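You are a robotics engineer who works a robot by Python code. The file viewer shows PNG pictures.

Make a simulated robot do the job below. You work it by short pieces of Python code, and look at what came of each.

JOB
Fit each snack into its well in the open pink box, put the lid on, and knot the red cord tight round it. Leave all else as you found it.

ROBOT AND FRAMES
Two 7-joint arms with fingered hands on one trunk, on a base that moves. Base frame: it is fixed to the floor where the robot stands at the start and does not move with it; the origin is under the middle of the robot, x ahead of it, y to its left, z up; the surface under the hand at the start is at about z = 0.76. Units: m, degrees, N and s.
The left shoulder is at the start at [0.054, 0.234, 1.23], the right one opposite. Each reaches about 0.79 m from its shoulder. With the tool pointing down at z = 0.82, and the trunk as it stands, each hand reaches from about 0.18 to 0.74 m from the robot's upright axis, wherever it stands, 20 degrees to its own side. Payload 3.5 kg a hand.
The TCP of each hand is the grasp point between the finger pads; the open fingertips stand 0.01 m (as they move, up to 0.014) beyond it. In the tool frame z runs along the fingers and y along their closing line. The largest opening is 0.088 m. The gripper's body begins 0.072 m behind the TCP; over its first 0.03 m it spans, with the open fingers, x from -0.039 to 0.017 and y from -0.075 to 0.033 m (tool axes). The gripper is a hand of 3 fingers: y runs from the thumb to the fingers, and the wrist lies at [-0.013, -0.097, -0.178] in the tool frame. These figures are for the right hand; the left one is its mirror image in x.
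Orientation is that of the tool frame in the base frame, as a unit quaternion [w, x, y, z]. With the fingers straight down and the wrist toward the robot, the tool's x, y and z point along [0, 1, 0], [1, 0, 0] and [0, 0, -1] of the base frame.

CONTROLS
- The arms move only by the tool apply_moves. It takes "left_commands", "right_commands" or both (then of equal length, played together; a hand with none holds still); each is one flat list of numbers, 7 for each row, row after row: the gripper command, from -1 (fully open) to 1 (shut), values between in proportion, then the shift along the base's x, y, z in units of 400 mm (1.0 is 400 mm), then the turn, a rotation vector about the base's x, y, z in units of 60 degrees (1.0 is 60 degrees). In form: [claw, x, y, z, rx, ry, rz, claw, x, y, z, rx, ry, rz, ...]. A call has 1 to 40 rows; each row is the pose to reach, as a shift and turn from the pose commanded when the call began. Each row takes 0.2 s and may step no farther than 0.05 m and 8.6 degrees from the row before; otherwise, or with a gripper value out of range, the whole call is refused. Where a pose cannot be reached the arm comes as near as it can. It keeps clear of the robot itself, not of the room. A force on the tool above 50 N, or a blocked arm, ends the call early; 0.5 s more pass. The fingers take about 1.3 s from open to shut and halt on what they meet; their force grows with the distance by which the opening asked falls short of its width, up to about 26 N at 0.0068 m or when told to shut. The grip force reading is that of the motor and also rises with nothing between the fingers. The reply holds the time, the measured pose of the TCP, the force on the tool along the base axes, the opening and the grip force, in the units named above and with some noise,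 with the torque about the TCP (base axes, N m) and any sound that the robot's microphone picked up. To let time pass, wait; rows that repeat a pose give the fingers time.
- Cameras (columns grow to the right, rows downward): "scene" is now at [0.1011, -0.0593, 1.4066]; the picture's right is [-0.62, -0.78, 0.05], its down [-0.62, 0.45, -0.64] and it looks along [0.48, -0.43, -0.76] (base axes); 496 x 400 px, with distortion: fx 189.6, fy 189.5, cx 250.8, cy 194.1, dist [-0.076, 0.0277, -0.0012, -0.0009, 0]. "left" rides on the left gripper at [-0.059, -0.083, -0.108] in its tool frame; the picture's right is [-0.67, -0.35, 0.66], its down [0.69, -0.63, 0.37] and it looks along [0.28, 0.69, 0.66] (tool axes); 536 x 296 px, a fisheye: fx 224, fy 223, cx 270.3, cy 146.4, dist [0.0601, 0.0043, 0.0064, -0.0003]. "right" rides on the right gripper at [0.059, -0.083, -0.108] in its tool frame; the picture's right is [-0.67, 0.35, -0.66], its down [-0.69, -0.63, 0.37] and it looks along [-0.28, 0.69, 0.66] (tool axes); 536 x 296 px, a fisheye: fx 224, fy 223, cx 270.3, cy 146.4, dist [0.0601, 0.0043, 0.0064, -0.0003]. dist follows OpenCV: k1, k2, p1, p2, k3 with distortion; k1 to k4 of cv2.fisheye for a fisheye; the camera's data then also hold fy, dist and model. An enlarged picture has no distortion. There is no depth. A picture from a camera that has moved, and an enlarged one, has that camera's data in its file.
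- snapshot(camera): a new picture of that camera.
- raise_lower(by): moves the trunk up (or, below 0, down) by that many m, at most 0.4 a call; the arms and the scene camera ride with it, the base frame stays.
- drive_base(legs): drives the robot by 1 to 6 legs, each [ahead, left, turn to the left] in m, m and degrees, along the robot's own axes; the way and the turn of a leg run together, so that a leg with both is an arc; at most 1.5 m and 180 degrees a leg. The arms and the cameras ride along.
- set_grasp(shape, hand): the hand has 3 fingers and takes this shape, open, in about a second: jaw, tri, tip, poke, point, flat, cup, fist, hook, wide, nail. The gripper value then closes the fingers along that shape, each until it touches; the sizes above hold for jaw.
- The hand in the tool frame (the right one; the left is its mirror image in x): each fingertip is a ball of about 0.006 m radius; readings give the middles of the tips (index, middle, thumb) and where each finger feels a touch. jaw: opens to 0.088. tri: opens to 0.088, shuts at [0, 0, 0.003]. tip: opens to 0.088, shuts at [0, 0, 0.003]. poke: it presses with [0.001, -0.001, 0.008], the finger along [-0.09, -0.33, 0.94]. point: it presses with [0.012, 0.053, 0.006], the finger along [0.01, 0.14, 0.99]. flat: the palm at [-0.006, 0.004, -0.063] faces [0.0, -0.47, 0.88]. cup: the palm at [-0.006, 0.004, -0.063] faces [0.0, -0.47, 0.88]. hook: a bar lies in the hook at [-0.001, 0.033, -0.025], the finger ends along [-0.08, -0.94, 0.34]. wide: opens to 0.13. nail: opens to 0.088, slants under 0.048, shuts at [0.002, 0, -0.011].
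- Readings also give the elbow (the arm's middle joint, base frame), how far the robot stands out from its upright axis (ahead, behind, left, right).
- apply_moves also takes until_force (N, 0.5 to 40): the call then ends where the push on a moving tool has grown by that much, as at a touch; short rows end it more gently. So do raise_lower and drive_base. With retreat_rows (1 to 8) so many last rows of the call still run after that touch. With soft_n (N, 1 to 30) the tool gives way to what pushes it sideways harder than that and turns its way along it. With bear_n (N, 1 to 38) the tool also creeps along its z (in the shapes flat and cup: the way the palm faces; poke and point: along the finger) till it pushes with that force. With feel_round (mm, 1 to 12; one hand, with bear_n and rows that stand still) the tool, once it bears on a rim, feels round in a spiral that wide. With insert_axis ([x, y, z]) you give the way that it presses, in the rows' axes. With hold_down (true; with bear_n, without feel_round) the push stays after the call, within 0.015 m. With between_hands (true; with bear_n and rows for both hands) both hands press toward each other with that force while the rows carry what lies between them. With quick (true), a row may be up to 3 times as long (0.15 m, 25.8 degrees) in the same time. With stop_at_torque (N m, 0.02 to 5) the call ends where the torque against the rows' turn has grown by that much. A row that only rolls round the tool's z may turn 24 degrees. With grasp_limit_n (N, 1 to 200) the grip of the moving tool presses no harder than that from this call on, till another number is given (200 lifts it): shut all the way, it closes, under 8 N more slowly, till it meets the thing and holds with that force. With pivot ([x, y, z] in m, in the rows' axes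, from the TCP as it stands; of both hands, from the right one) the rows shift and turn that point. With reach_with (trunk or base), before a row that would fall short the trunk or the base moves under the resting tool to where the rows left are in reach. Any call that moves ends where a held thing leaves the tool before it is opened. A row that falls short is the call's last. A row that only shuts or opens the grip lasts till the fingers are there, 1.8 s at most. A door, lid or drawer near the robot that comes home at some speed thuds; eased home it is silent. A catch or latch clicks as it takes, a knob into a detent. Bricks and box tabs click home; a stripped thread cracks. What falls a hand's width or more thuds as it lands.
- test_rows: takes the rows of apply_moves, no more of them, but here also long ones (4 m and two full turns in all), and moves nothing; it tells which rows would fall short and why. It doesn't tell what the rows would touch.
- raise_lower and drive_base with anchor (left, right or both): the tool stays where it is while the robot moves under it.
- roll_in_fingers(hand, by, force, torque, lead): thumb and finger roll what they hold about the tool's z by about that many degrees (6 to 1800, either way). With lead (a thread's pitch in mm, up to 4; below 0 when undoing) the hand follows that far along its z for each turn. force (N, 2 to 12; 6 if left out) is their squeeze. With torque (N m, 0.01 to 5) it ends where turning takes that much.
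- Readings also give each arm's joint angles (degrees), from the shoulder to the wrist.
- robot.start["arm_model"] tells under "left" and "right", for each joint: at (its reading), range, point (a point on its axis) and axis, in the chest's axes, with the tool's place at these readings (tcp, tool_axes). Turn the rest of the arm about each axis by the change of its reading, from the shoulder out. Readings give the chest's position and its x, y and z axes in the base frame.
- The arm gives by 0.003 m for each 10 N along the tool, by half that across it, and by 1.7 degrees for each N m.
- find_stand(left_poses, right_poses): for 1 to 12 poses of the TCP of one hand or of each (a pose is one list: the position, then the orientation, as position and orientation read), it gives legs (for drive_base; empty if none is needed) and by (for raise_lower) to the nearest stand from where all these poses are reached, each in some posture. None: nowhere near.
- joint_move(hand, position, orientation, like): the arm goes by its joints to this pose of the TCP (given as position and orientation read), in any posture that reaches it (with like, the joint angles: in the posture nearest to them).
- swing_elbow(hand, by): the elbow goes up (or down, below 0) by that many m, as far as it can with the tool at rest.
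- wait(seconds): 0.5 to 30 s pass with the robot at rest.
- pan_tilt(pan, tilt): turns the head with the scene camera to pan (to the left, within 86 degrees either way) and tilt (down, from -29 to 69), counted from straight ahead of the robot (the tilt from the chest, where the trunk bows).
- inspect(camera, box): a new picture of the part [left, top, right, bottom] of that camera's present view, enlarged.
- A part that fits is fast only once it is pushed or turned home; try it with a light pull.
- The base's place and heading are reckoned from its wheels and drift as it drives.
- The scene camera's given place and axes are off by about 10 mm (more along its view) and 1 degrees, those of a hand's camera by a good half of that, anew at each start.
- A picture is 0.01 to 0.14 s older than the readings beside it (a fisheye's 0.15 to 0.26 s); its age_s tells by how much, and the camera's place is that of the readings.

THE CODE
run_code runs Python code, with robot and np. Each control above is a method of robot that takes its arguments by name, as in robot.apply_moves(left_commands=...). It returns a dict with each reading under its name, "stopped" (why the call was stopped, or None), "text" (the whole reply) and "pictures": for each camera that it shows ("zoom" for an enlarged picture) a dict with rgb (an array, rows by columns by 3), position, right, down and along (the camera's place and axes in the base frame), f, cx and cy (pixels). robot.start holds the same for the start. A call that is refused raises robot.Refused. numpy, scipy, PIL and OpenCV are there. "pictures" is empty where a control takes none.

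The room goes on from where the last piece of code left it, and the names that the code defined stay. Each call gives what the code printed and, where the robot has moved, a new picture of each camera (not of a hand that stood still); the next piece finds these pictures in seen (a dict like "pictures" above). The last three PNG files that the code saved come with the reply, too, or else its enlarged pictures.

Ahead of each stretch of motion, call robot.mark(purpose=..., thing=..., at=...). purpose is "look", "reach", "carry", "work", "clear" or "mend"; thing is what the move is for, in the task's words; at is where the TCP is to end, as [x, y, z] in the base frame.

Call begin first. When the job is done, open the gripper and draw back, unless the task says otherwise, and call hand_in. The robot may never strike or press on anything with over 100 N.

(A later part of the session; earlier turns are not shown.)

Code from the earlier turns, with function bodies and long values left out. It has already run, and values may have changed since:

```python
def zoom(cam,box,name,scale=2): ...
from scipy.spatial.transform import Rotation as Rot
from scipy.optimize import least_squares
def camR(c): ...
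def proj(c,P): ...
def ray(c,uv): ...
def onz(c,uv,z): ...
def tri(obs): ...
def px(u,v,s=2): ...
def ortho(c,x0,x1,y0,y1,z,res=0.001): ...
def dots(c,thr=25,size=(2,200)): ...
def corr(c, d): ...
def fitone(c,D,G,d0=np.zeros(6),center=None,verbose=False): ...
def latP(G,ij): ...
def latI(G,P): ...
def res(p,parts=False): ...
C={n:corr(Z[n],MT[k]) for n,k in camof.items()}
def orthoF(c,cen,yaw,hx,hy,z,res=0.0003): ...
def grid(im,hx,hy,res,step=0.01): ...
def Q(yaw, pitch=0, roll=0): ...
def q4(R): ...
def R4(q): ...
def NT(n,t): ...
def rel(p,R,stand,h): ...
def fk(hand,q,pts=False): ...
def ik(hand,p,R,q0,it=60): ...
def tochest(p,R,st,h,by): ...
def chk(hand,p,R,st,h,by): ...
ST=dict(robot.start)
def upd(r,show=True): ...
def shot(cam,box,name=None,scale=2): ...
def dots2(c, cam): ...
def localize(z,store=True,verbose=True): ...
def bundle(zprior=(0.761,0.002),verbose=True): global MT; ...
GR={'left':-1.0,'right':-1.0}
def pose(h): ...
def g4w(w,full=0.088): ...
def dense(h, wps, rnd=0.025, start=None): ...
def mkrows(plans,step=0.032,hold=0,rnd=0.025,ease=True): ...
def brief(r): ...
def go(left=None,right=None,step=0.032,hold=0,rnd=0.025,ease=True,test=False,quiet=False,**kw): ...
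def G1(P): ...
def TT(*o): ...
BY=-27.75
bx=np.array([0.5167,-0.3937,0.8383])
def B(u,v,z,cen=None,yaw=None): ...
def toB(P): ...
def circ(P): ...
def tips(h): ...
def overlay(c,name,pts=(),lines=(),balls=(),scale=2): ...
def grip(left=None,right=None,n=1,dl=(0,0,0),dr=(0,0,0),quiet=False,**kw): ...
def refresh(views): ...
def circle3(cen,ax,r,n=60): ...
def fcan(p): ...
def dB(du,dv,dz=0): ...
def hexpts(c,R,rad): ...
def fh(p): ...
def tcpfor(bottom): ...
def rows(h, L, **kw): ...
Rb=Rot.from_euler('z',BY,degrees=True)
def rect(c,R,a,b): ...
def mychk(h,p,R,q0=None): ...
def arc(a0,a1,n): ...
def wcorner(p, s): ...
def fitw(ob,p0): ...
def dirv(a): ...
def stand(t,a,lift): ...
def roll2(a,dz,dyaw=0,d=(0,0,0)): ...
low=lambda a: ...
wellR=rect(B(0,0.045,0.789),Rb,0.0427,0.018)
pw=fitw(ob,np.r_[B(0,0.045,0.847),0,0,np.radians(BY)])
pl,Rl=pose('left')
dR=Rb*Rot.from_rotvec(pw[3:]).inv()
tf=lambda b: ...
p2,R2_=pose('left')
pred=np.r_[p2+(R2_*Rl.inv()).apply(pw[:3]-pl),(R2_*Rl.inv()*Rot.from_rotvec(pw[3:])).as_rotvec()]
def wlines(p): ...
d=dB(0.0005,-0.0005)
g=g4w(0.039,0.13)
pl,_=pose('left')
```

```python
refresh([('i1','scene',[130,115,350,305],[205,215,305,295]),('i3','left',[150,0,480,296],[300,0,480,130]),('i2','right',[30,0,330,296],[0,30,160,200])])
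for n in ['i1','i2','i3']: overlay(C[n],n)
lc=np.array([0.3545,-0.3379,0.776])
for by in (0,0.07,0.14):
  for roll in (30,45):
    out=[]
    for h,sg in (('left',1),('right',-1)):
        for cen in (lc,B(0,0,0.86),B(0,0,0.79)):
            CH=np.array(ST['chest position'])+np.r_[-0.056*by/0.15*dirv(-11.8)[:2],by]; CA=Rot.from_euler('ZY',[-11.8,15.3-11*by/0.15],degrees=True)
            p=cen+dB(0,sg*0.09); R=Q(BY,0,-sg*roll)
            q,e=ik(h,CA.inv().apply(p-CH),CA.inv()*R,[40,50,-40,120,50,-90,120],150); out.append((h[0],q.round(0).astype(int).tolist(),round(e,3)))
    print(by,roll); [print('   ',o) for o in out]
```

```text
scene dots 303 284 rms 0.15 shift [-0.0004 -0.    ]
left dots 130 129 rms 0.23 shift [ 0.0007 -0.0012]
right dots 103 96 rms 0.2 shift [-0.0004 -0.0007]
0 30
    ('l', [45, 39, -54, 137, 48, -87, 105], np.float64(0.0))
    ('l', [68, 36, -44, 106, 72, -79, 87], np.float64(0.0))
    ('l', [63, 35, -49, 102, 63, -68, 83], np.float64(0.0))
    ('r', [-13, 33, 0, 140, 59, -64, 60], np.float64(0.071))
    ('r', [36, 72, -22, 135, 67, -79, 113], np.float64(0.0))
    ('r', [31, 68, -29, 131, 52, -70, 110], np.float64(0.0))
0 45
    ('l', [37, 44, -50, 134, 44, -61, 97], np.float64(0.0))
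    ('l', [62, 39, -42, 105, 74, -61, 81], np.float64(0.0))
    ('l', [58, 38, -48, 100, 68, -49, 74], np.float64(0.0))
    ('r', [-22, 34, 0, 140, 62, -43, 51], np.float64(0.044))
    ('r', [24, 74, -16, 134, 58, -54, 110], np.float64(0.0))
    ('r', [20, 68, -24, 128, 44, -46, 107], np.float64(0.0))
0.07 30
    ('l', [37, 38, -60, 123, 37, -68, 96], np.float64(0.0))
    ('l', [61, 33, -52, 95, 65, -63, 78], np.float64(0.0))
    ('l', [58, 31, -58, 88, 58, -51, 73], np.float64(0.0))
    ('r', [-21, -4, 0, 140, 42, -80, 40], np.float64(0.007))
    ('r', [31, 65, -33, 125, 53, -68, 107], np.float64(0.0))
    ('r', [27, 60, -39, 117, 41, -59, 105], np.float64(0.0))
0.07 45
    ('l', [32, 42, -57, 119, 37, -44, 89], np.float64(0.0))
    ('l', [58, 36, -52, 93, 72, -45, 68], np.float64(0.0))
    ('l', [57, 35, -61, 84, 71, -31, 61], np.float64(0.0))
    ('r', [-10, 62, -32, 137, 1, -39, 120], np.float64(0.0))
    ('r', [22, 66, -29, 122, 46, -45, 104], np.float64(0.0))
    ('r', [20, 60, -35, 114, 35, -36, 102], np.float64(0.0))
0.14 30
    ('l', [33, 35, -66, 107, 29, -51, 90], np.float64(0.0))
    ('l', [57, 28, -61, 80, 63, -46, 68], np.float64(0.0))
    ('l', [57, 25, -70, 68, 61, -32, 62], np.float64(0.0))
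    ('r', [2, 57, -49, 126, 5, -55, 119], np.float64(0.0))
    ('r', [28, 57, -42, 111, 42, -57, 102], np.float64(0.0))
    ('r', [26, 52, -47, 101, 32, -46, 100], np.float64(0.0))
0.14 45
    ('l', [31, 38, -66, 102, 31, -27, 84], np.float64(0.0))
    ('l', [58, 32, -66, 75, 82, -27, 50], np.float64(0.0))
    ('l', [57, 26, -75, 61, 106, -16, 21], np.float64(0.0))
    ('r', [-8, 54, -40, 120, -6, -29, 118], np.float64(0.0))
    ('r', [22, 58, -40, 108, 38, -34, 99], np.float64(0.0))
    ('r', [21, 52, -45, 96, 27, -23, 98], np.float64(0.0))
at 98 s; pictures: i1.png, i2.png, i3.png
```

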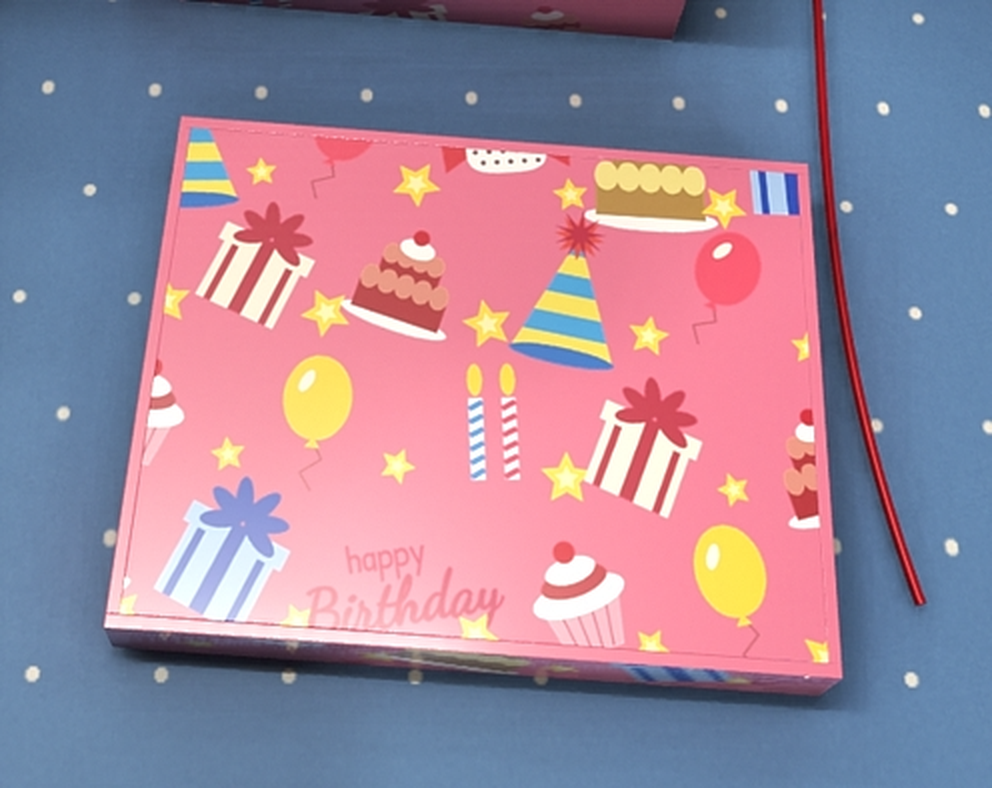

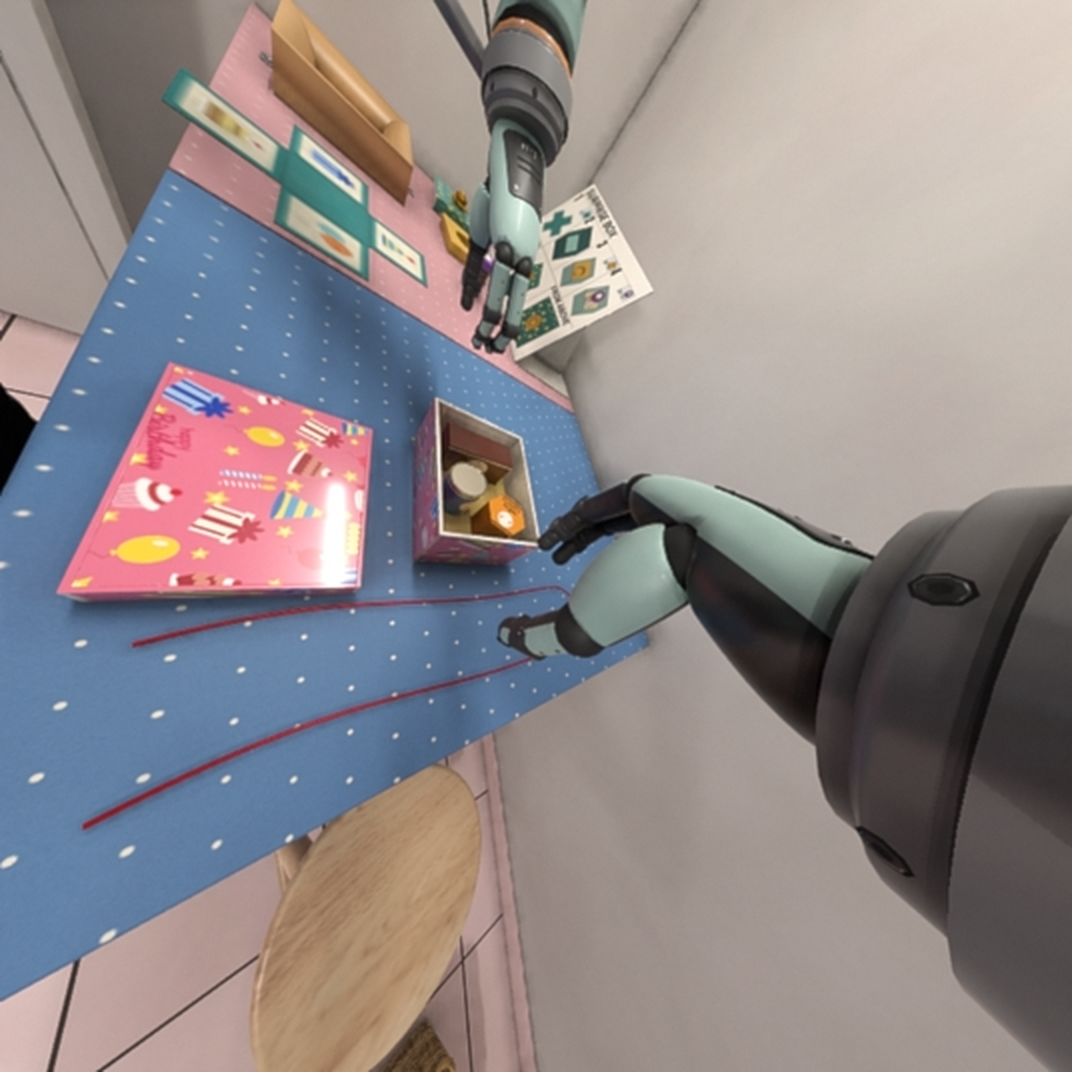

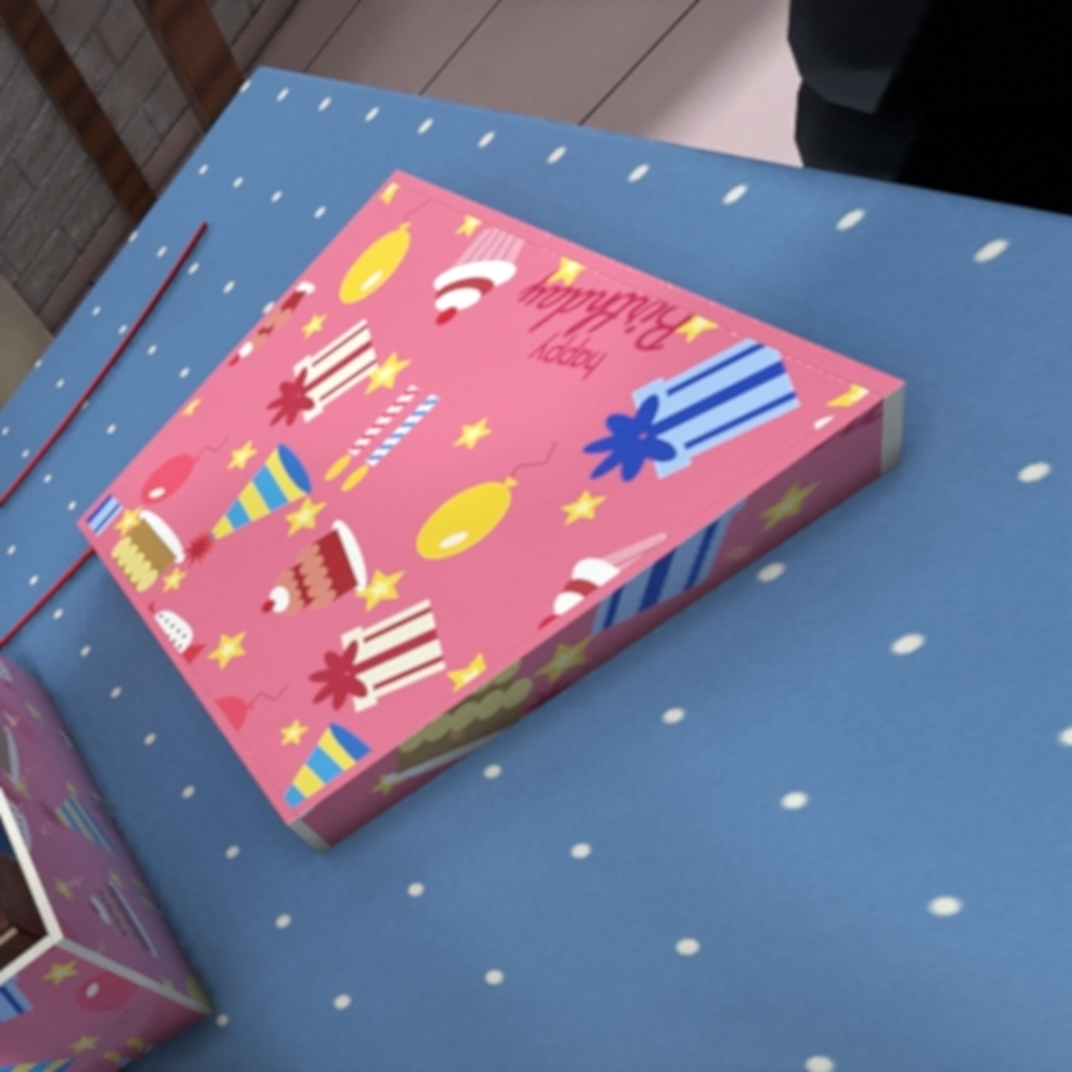

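```python
LC=np.array([TT(*o)[0] for o in [(('i1',181,116),('i3',288,823)),(('i1',807,164),('i3',78,522)),(('i1',842,678),('i3',399,170)),(('i1',104,627),('i3',905,382))]]); print(LC)
LC=onz(C['i1'],[px(181,116),px(807,164),px(842,678),px(104,627)],LC[:,2].mean()); lc=LC.mean(0)
u=(LC[0]+LC[1]-LC[2]-LC[3])/2; v=(LC[0]+LC[3]-LC[1]-LC[2])/2; LY=(np.degrees(np.arctan2(u[1],u[0]))+np.degrees(np.arctan2(v[1],v[0]))-90)/2; LD=np.array([np.linalg.norm(u),np.linalg.norm(v)])
print(lc,LD,LY,onz(C['i3'],[px(898,463),px(327,853)],0.763))
def side(h,cen,yaw,half,z,gap):
    sg=1 if h=='left' else -1; R=Q(yaw+sg*2.8,0,-sg*40)
    return np.r_[cen[:2],z]+dirv(yaw+90)*sg*(half+0.0092+gap),R
robot.mark(purpose='reach',thing='lid',at=[float(x) for x in side('right',lc,LY,LD[1]/2,0.780,0)[0]])
r=upd(robot.raise_lower(by=0.12,anchor='both'),False); brief(r); print(ST['chest position'],ST['chest axes'])
pL,RL=side('left',lc,LY,LD[1]/2,0.780,0.004); pR,RR=side('right',lc,LY,LD[1]/2,0.780,0.004)
Lw=[(pL+dB(0.01,0.025,0.05),RL,g4w(0.06,0.13)),(pL,)]; Rw=[(pR+dB(0.01,-0.025,0.05),RR,g4w(0.06)),(pR,)]
r=go(Lw,Rw,test=True)
```

```text
[[ 0.4491 -0.2931  0.785 ]
 [ 0.3707 -0.4418  0.7851]
 [ 0.2591 -0.3833  0.7848]
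 [ 0.3374 -0.2344  0.785 ]]
[ 0.3541 -0.3382  0.785 ] [0.1261 0.1682] -27.722746426223207 [[ 0.338  -0.2343  0.763 ]
 [ 0.4487 -0.2914  0.763 ]]
left [ 0.5457 -0.2515  0.8971] yaw/pitch/roll [-103.1   -0.1    8. ] F [0.0, 0.1, -0.5] T [0.0, 0.02, -0.01] w 0.0401 gf 0.1 q [67.6, 38.5, -62.2, 84.7, 106.8, -64.1, -26.2]
right [ 0.4143 -0.4992  0.9285] yaw/pitch/roll [22.2 -0.2  0. ] F [0.0, -0.6, 0.8] T [0.0, 0.0, 0.07] w 0.0484 gf 0.0 q [26.8, 66.7, -24.1, 123.7, 81.7, -74.8, 37.4]
t 100.6 stopped None []
[0.0364, -0.1738, 1.1835] [[0.9739, -0.2013, -0.1048], [0.2025, 0.9793, 0.0008], [0.1024, -0.022, 0.9945]]
19 rows: every row is in reach
left fingertips at the last pose, as now bent (base frame): [[0.42, -0.268, 0.783], [0.425, -0.257, 0.773], [0.375, -0.242, 0.78]]
right fingertips at the last pose, as now bent (base frame): [[0.337, -0.434, 0.781], [0.332, -0.444, 0.771], [0.282, -0.407, 0.779]]
at 101 s; pictures: scene
```

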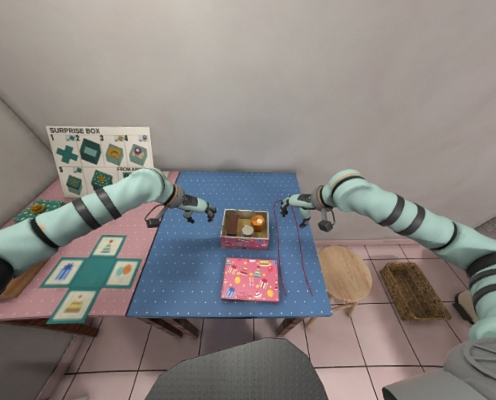

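```python
r=go(Lw,Rw,step=0.032); print(pL,pR,ST['left_elbow'],ST['right_elbow'])
def toF(P,cen,yaw):
    P=np.atleast_2d(P); a=np.radians(yaw); d=P[:,:2]-cen[:2]
    return np.c_[d[:,0]*np.cos(a)+d[:,1]*np.sin(a),-d[:,0]*np.sin(a)+d[:,1]*np.cos(a),P[:,2]]
print(toF(tips('left'),lc,LY),toF(tips('right'),lc,LY))
refresh([('i1','scene',[140,165,340,320],[185,235,315,320])]); overlay(C['i1'],'i1',balls=list(tips('left'))+list(tips('right')),lines=[np.r_[LC,LC[:1]]])
```

```text
left [ 0.3988 -0.2508  0.7821] yaw/pitch/roll [-25.   -0.1 -39.7] F [0.5, 0.1, -0.1] T [-0.01, 0.01, -0.01] w 0.0594 gf 0.1 q [20.8, 32.5, -50.6, 109.1, 37.3, -46.3, 74.1]
right [ 0.3075 -0.4236  0.7805] yaw/pitch/roll [-30.6   0.4  39.8] F [0.0, -0.4, 0.3] T [-0.02, 0.0, -0.01] w 0.0593 gf 0.1 q [-22.5, 29.2, -16.0, 126.7, 28.1, -43.6, 67.5]
t 104.8 stopped None ["left joints allow a turn about the tool's z of: [280.0, -70.0]", "right joints allow a turn about the tool's z of: [50.0, -280.0]"]
[ 0.3993 -0.2521  0.78  ] [ 0.3088 -0.4243  0.78  ] [0.2528, 0.1648, 0.9305] [-0.1218, -0.5257, 0.938]
[[ 0.0354  0.0943  0.7834]
 [ 0.0341  0.1047  0.774 ]
 [-0.0381  0.0949  0.78  ]] [[ 0.0332 -0.0935  0.7813]
 [ 0.0346 -0.1036  0.7723]
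 [-0.0371 -0.0949  0.7788]]
scene dots 316 294 rms 0.14 shift [ 0.0006 -0.0001]
at 105 s; pictures: scene, right, left, i1.png
```

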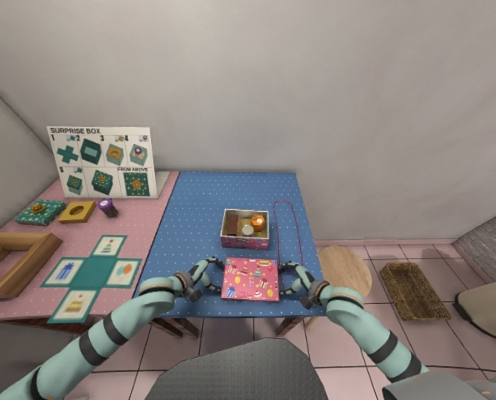

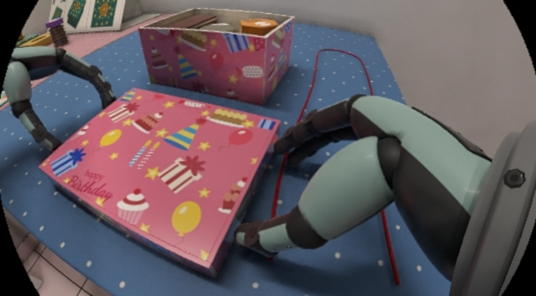

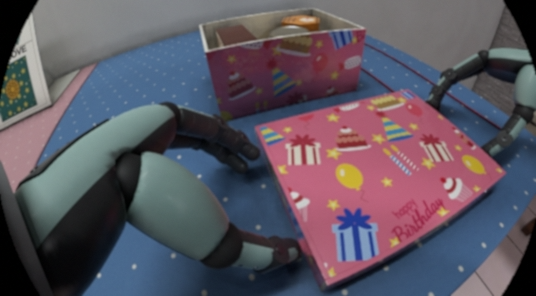

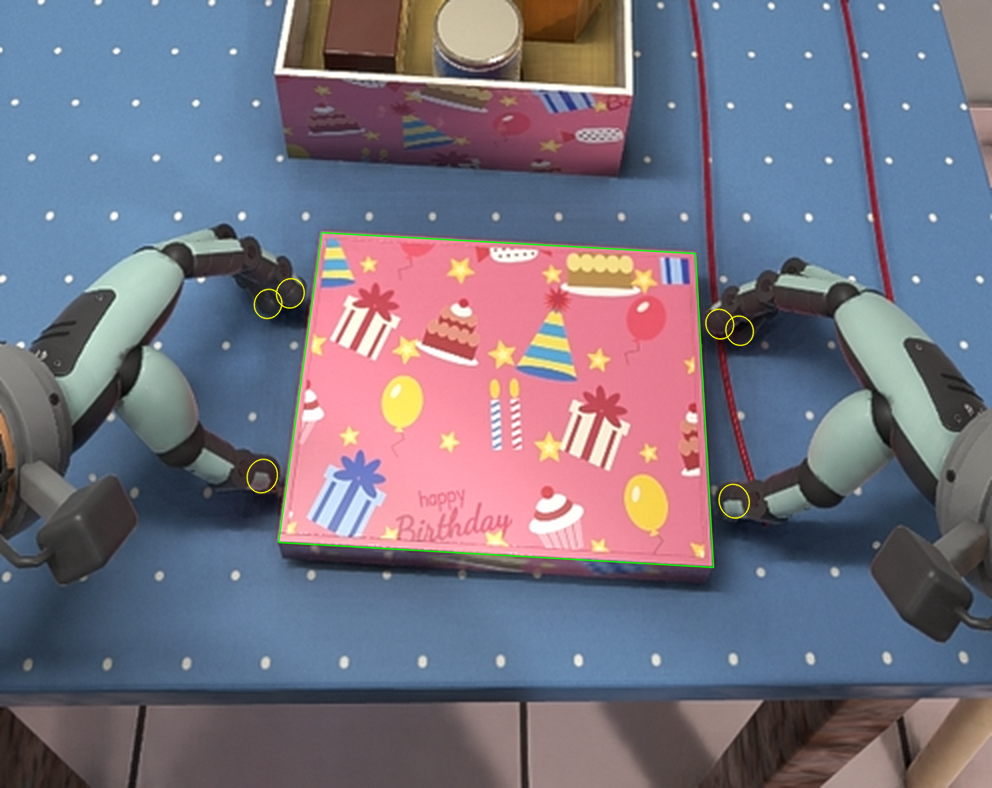

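```python
def both(L,dl=(0,0,0),dr=(0,0,0),**kw):
    # L: list of (shift, rotvec deg), the same for both hands; dl, dr: extra shifts
    a={h:[] for h in ('left','right')}
    for d,w in L:
        for h,e in (('left',dl),('right',dr)): a[h]+=[GR[h]]+[float(x)/0.4 for x in np.array(d)+np.array(e)]+[float(x)/60 for x in w]
    r=upd(robot.apply_moves(left_commands=a['left'],right_commands=a['right'],**kw),False); brief(r); return r
O=(0,0,0)
r=both([(O,O)],dl=dB(0.0015,-0.0045,-0.0042),dr=dB(0.0015,0.004,-0.0022))
pv=lambda cen: [float(x) for x in np.array(cen)-pose('right')[0]]
r=both([(O,O)]*4,between_hands=True,bear_n=4,pivot=pv(np.r_[lc[:2],0.778]))
print(toF(tips('left'),lc,LY),toF(tips('right'),lc,LY))
```

```text
left [ 0.3983 -0.2558  0.7761] yaw/pitch/roll [-24.8   0.1 -39.6] F [1.0, 2.3, 0.8] T [0.02, 0.04, 0.03] w 0.0593 gf 0.0 q [20.8, 31.5, -50.8, 108.0, 36.5, -45.9, 73.9]
right [ 0.311  -0.4221  0.7776] yaw/pitch/roll [-30.7   0.3  39.8] F [0.0, -1.9, -0.1] T [0.0, 0.0, -0.07] w 0.0593 gf 0.0 q [-22.0, 28.6, -16.2, 126.2, 27.7, -43.8, 67.4]
t 105.4 stopped None ['left_touch: [[-0.0077, 0.039, 0.0089], -, [-0.0017, -0.041, 0.0095]]', 'right_touch: [[0.0079, 0.0382, 0.0099], -, [0.0034, -0.0394, 0.0091]]', "left joints allow a turn about the tool's z of: [280.0, -70.0]", "right joints allow a turn about the tool's z of: [50.0, -280.0]"]
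left [ 0.3985 -0.2554  0.7759] yaw/pitch/roll [-24.8   0.1 -39.6] F [2.6, 2.7, 0.6] T [-0.01, -0.01, 0.05] w 0.0604 gf 0.0 q [20.8, 31.5, -50.7, 108.0, 36.4, -45.9, 73.9]
right [ 0.3115 -0.4218  0.7777] yaw/pitch/roll [-30.7   0.2  39.7] F [-2.6, -3.8, 0.0] T [0.0, -0.03, -0.03] w 0.0582 gf 0.1 q [-21.9, 28.5, -16.2, 126.2, 27.8, -44.0, 67.5]
t 106.6 stopped None ['left_mean force: [1.63, 3.06, 0.74]', 'left_touch: [[-0.0072, 0.0396, 0.0098], -, [-0.0034, -0.0412, 0.0084]]', 'right_mean force: [-1.85, -2.99, -0.03]', 'right_touch: [[0.0085, 0.0391, 0.0089], -, [0.0027, -0.0417, 0.0097]]', "left joints allow a turn about the tool's z of: [270.0, -70.0]", "right joints allow a turn about the tool's z of: [50.0, -280.0]"]
[[ 0.0368  0.0892  0.776 ]
 [ 0.036   0.1006  0.7679]
 [-0.0366  0.0905  0.7746]] [[ 0.0373 -0.0902  0.7799]
 [ 0.0372 -0.1002  0.7694]
 [-0.0357 -0.0916  0.7751]]
at 107 s; pictures: scene, right, left
```

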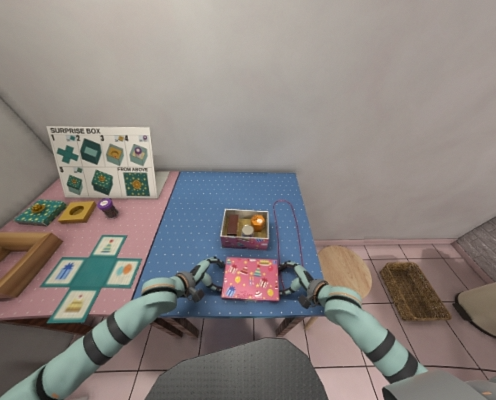

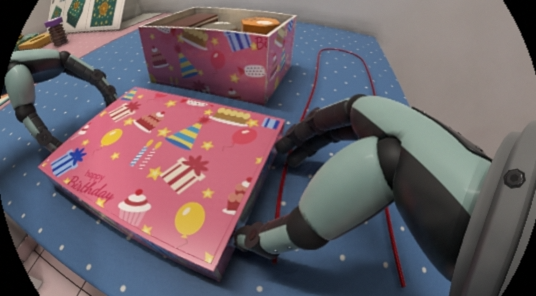

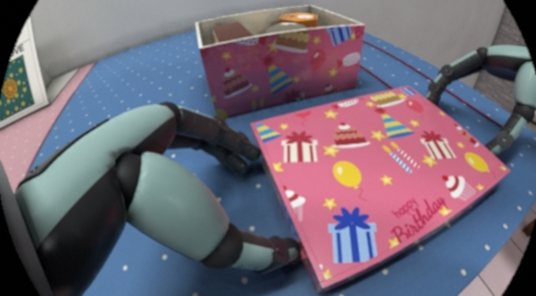

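```python
def smooth(pts,step=0.02,rots=None):
    P=np.array([[0,0,0]]+[list(p) for p in pts],float); W=np.array([[0,0,0]]+([list(w) for w in rots] if rots else [[0,0,0]]*len(pts)),float)
    L=np.linalg.norm(np.diff(P,axis=0),axis=1)+np.radians(np.linalg.norm(np.diff(W,axis=0),axis=1))*0.1+1e-6; s=np.r_[0,np.cumsum(L)]; u=np.linspace(0,s[-1],400)
    X=np.stack([np.interp(u,s,np.c_[P,W][:,k]) for k in range(6)],1); w=max(1,int(min(0.02,L.min())/s[-1]*400*0.8))
    pad=np.concatenate([2*X[0]-X[w:0:-1],X,2*X[-1]-X[-2:-w-2:-1]]); X=np.stack([np.convolve(pad[:,j],np.ones(2*w+1)/(2*w+1),'valid') for j in range(6)],1)
    n=max(2,int(np.ceil(s[-1]/step*1.3))); tt=np.linspace(0,1,400); v=np.minimum(1,np.minimum(0.2+tt/0.25*0.8,0.15+(1-tt)/0.3*0.85)); c=np.cumsum(v); c=(c-c[0])/(c[-1]-c[0])
    i=np.round(np.interp(np.arange(1,n+1)/n,tt,c)*399).astype(int); return [(X[k,:3],X[k,3:]) for k in i]
bx=bx+dB(-0.0003,0.0013); D=np.r_[bx[:2]-lc[:2],0]
robot.mark(purpose='carry',thing='lid',at=[float(x) for x in pose('right')[0]+D+[0,0,0.056]])
r=both(smooth([(0,0,0.085),D*0.3+[0,0,0.098],D+[0,0,0.092],D+[0,0,0.083]],0.024),between_hands=True,bear_n=4,pivot=pv(np.r_[lc[:2],0.778]))
refresh([('i1','scene',[140,165,340,320],[200,185,290,257]),('i3','left',[150,0,480,296],[220,60,440,296]),('i2','right',[30,0,330,296],[90,60,310,296])])
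for n in ['i1','i2','i3']: overlay(C[n],n)
```

```text
left [ 0.562  -0.3104  0.8612] yaw/pitch/roll [-24.7  -0.2 -39.5] F [1.8, 3.1, 0.5] T [0.02, 0.03, -0.02] w 0.0599 gf 0.5 q [48.1, 26.0, -46.0, 82.4, 64.9, -49.0, 61.0]
right [ 0.4746 -0.475   0.8604] yaw/pitch/roll [-30.6   0.1  39.8] F [-2.6, -3.2, -0.2] T [0.01, 0.05, -0.01] w 0.0595 gf 0.5 q [10.3, 32.1, -10.2, 113.5, 48.8, -65.7, 75.8]
t 110.1 stopped None ['left_touch: [[-0.0081, 0.0384, 0.0088], -, [-0.0018, -0.0411, 0.0094]]', 'right_touch: [[0.0072, 0.0367, 0.0081], -, [0.0018, -0.0399, 0.0105]]', "left joints allow a turn about the tool's z of: [10.0, -110.0]", "right joints allow a turn about the tool's z of: [80.0, -30.0]"]
scene dots 317 304 rms 0.13 shift [ 0.0007 -0.    ]
left dots 90 89 rms 0.2 shift [-0.0014 -0.0016]
right dots 75 75 rms 0.2 shift [0.0024 0.0044]
at 110 s; pictures: scene, right, left, i1.png, i2.png, i3.png
```

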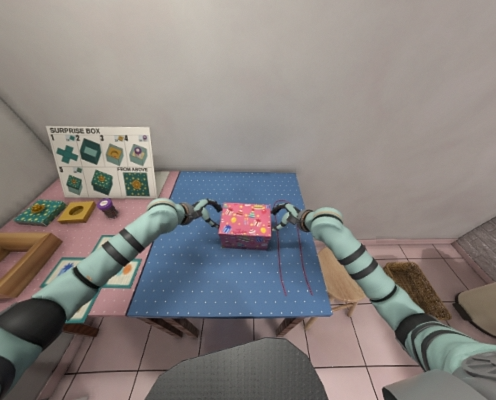

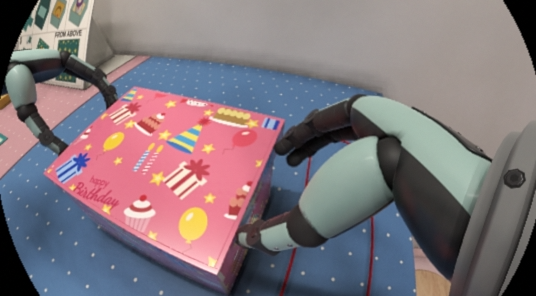

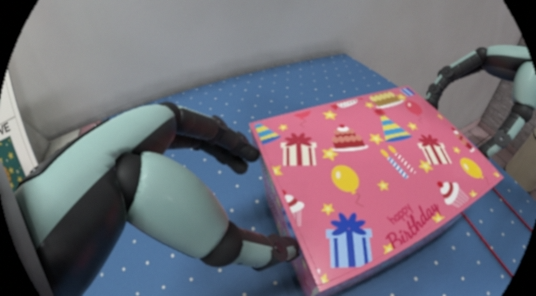

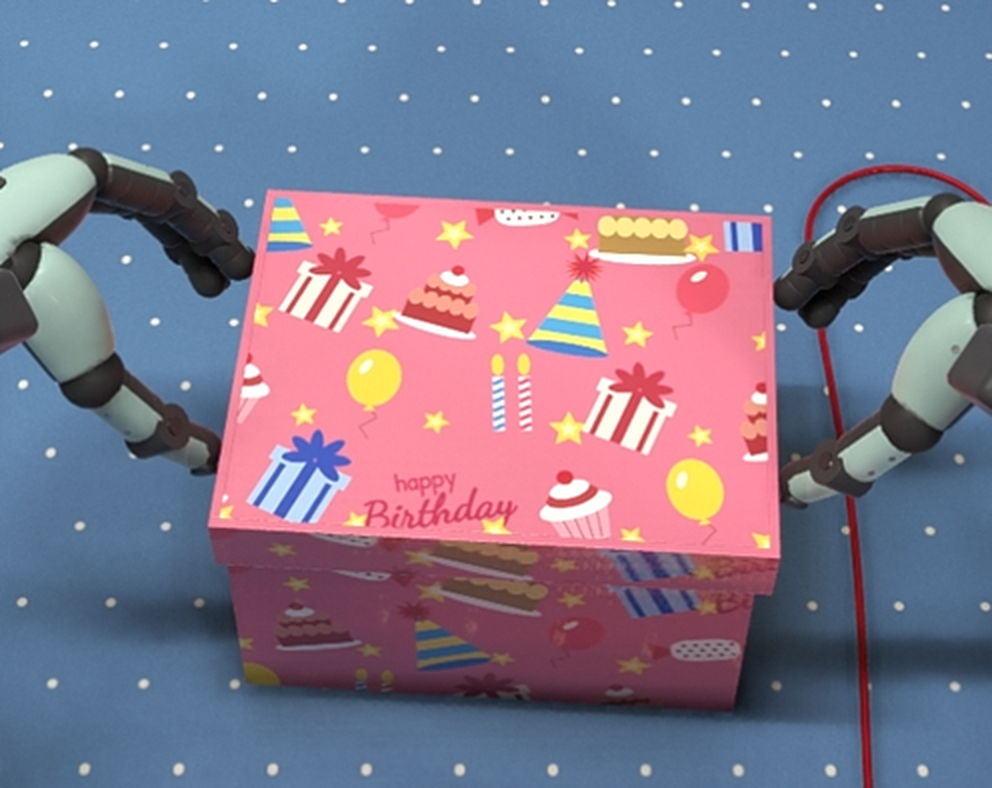

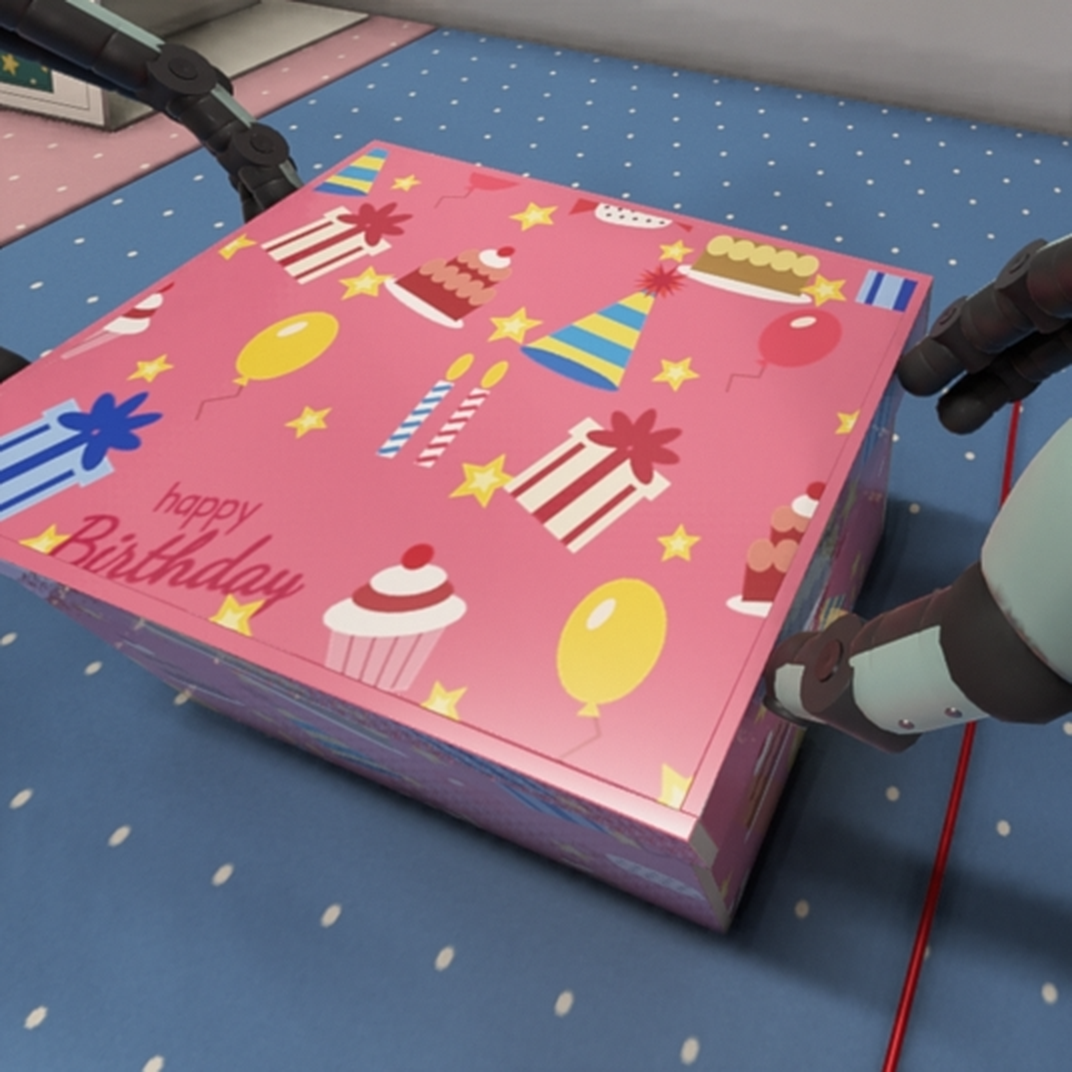

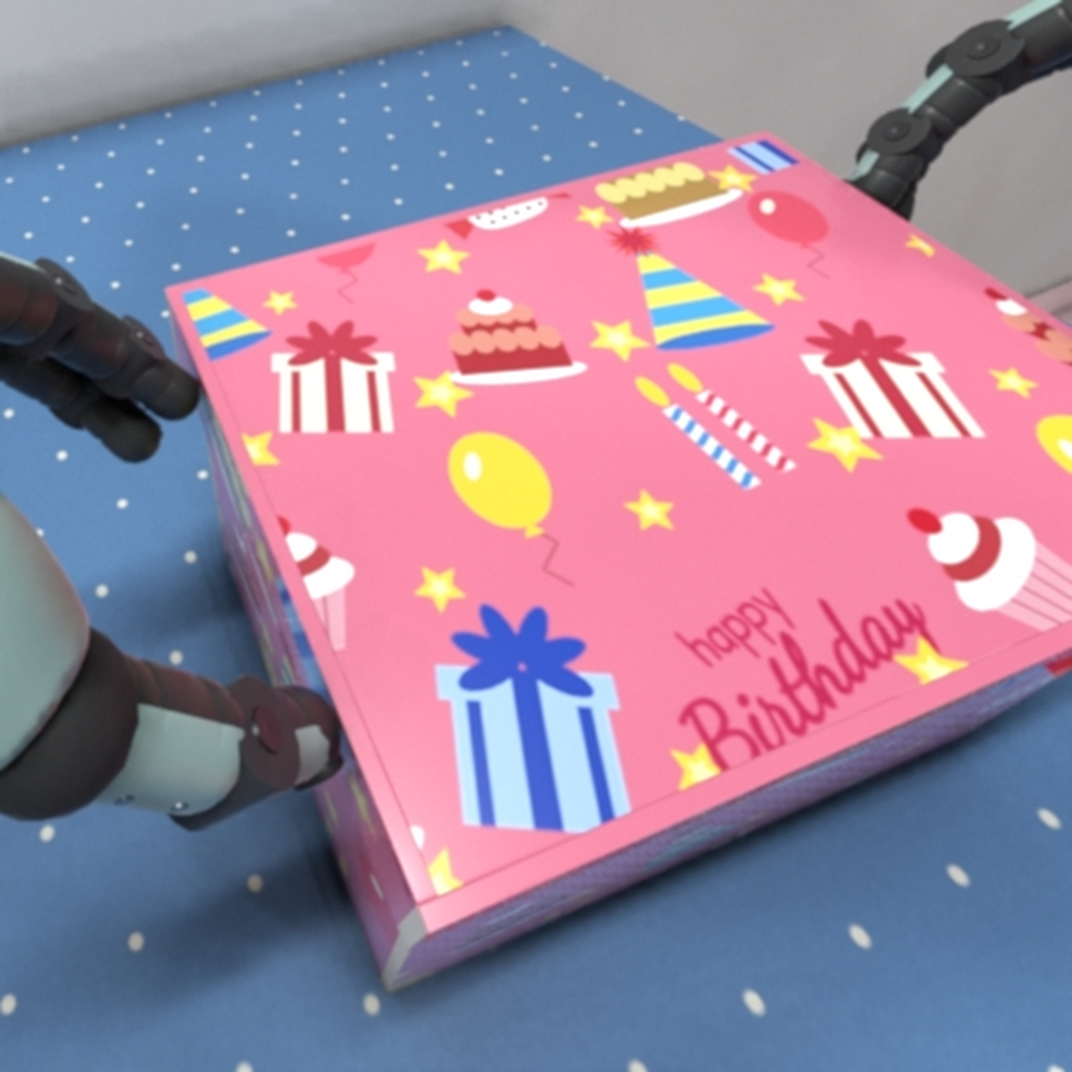

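```python
def fitbox(ob,p0,dims,free=6):
    def cn(p,s): return p[:3]+Rot.from_rotvec(p[3:6]).apply([s[0]*dims[0]/2,s[1]*dims[1]/2,s[2]*dims[2]])
    def full(x): return x if free==6 else np.r_[x[0],x[1],p0[2],0,0,x[2]]
    def f(x):
        p=full(x); r=[]
        for n,s,u,v in ob:
            P=cn(p,s); r+=list((proj(C[n],P)[0]-px(u,v))*np.linalg.norm(P-C[n]['position'])/C[n]['f']*1000)
        return np.array(r)
    s=least_squares(f,p0 if free==6 else p0[[0,1,5]],x_scale=0.01); p=full(s.x)
    print('res mm',np.abs(s.fun).mean().round(2),np.abs(s.fun).max().round(2),'origin',p[:3],'ypr',Rot.from_rotvec(p[3:]).as_euler('ZYX',degrees=True)); return p
LIDD=[0.1261,0.1682,0.022]; BOXD=[0.1178,0.160,0.0755]
ob=[('i1',(1,1,1),267,190),('i1',(1,-1,1),773,215),('i1',(-1,-1,1),780,558),('i1',(-1,1,1),208,526),('i1',(-1,1,0),215,563),('i1',(-1,-1,0),770,594),
('i2',(1,1,1),378,139),('i2',(1,-1,1),933,275),('i2',(-1,-1,1),689,840),('i3',(1,1,1),165,288),('i3',(1,-1,1),767,131),('i3',(-1,1,1),428,933)]
pl_=fitbox(ob,np.r_[bx[:2],0.846,0,0,np.radians(BY)],LIDD)
pb_=fitbox([('i1',(-1,1,0),244,683),('i1',(-1,-1,0),735,711),('i2',(-1,-1,0),726,933)],np.r_[bx[:2],0.763,0,0,np.radians(BY)],BOXD,3)
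print(toB(pl_[:3]),toB(pb_[:3]))
```

```text
res mm 0.28 0.78 origin [ 0.519  -0.3943  0.8432] ypr [-27.8237  -4.0587  -0.1309]
res mm 0.48 1.13 origin [ 0.5168 -0.392   0.763 ] ypr [-27.7127   0.       0.    ]
[[ 0.0026 -0.0007  0.8432]] [[-0.0004  0.0002  0.763 ]]
at 110 s; pictures: none, as the robot has not moved
```

```python
w=np.degrees((Rot.from_euler('z',-27.73,degrees=True)*Rot.from_rotvec(pl_[3:]).inv()).as_rotvec()); d=np.r_[(pb_[:2]+bx[:2])/2-pl_[:2],-0.001]; print(w,d)
r=both([(d*0.3+[0,0,0.001],w*0.4),(d*0.7,w*0.8),(d,w)],between_hands=True,bear_n=4,pivot=pv(pl_[:3]))
refresh([('i1','scene',[140,165,340,320],[200,185,290,257]),('i3','left',[150,0,480,296],[220,60,440,296]),('i2','right',[30,0,330,296],[90,60,310,296])])
def blines(p,dims,zs=(0,1)): return [np.array([p[:3]+Rot.from_rotvec(p[3:6]).apply([a*dims[0]/2,b*dims[1]/2,z*dims[2]]) for a,b in [(1,1),(1,-1),(-1,-1),(-1,1),(1,1)]]) for z in zs]
for n in ['i1','i2','i3']: overlay(C[n],n)
```

```text
[2.0072 3.53   0.0983] [-0.0021  0.0021 -0.001 ]
left [ 0.5605 -0.3084  0.8579] yaw/pitch/roll [-24.3  -3.9 -39.2] F [1.3, 4.0, 0.0] T [0.05, 0.05, 0.04] w 0.06 gf 0.7 q [49.6, 26.1, -46.5, 81.2, 68.5, -52.5, 62.9]
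right [ 0.4738 -0.4744  0.8592] yaw/pitch/roll [-30.5  -4.   39.7] F [-1.6, -3.3, 0.8] T [0.01, 0.01, -0.04] w 0.0598 gf 0.0 q [12.1, 33.0, -10.4, 112.3, 53.4, -69.6, 78.2]
t 111.3 stopped None ['left_touch: [[-0.0068, 0.0392, 0.0088], -, [-0.002, -0.04, 0.01]]', 'right_touch: [[0.0073, 0.0381, 0.009], -, [0.0007, -0.0391, 0.0091]]', "left joints allow a turn about the tool's z of: [70.0, -100.0]", "right joints allow a turn about the tool's z of: [70.0, -30.0]"]
scene dots 323 306 rms 0.12 shift [ 0.0005 -0.    ]
left dots 112 111 rms 0.18 shift [-0.0006 -0.0002]
right dots 94 91 rms 0.21 shift [0.0016 0.0016]
at 111 s; pictures: scene, right, left, i1.png, i2.png, i3.png
```

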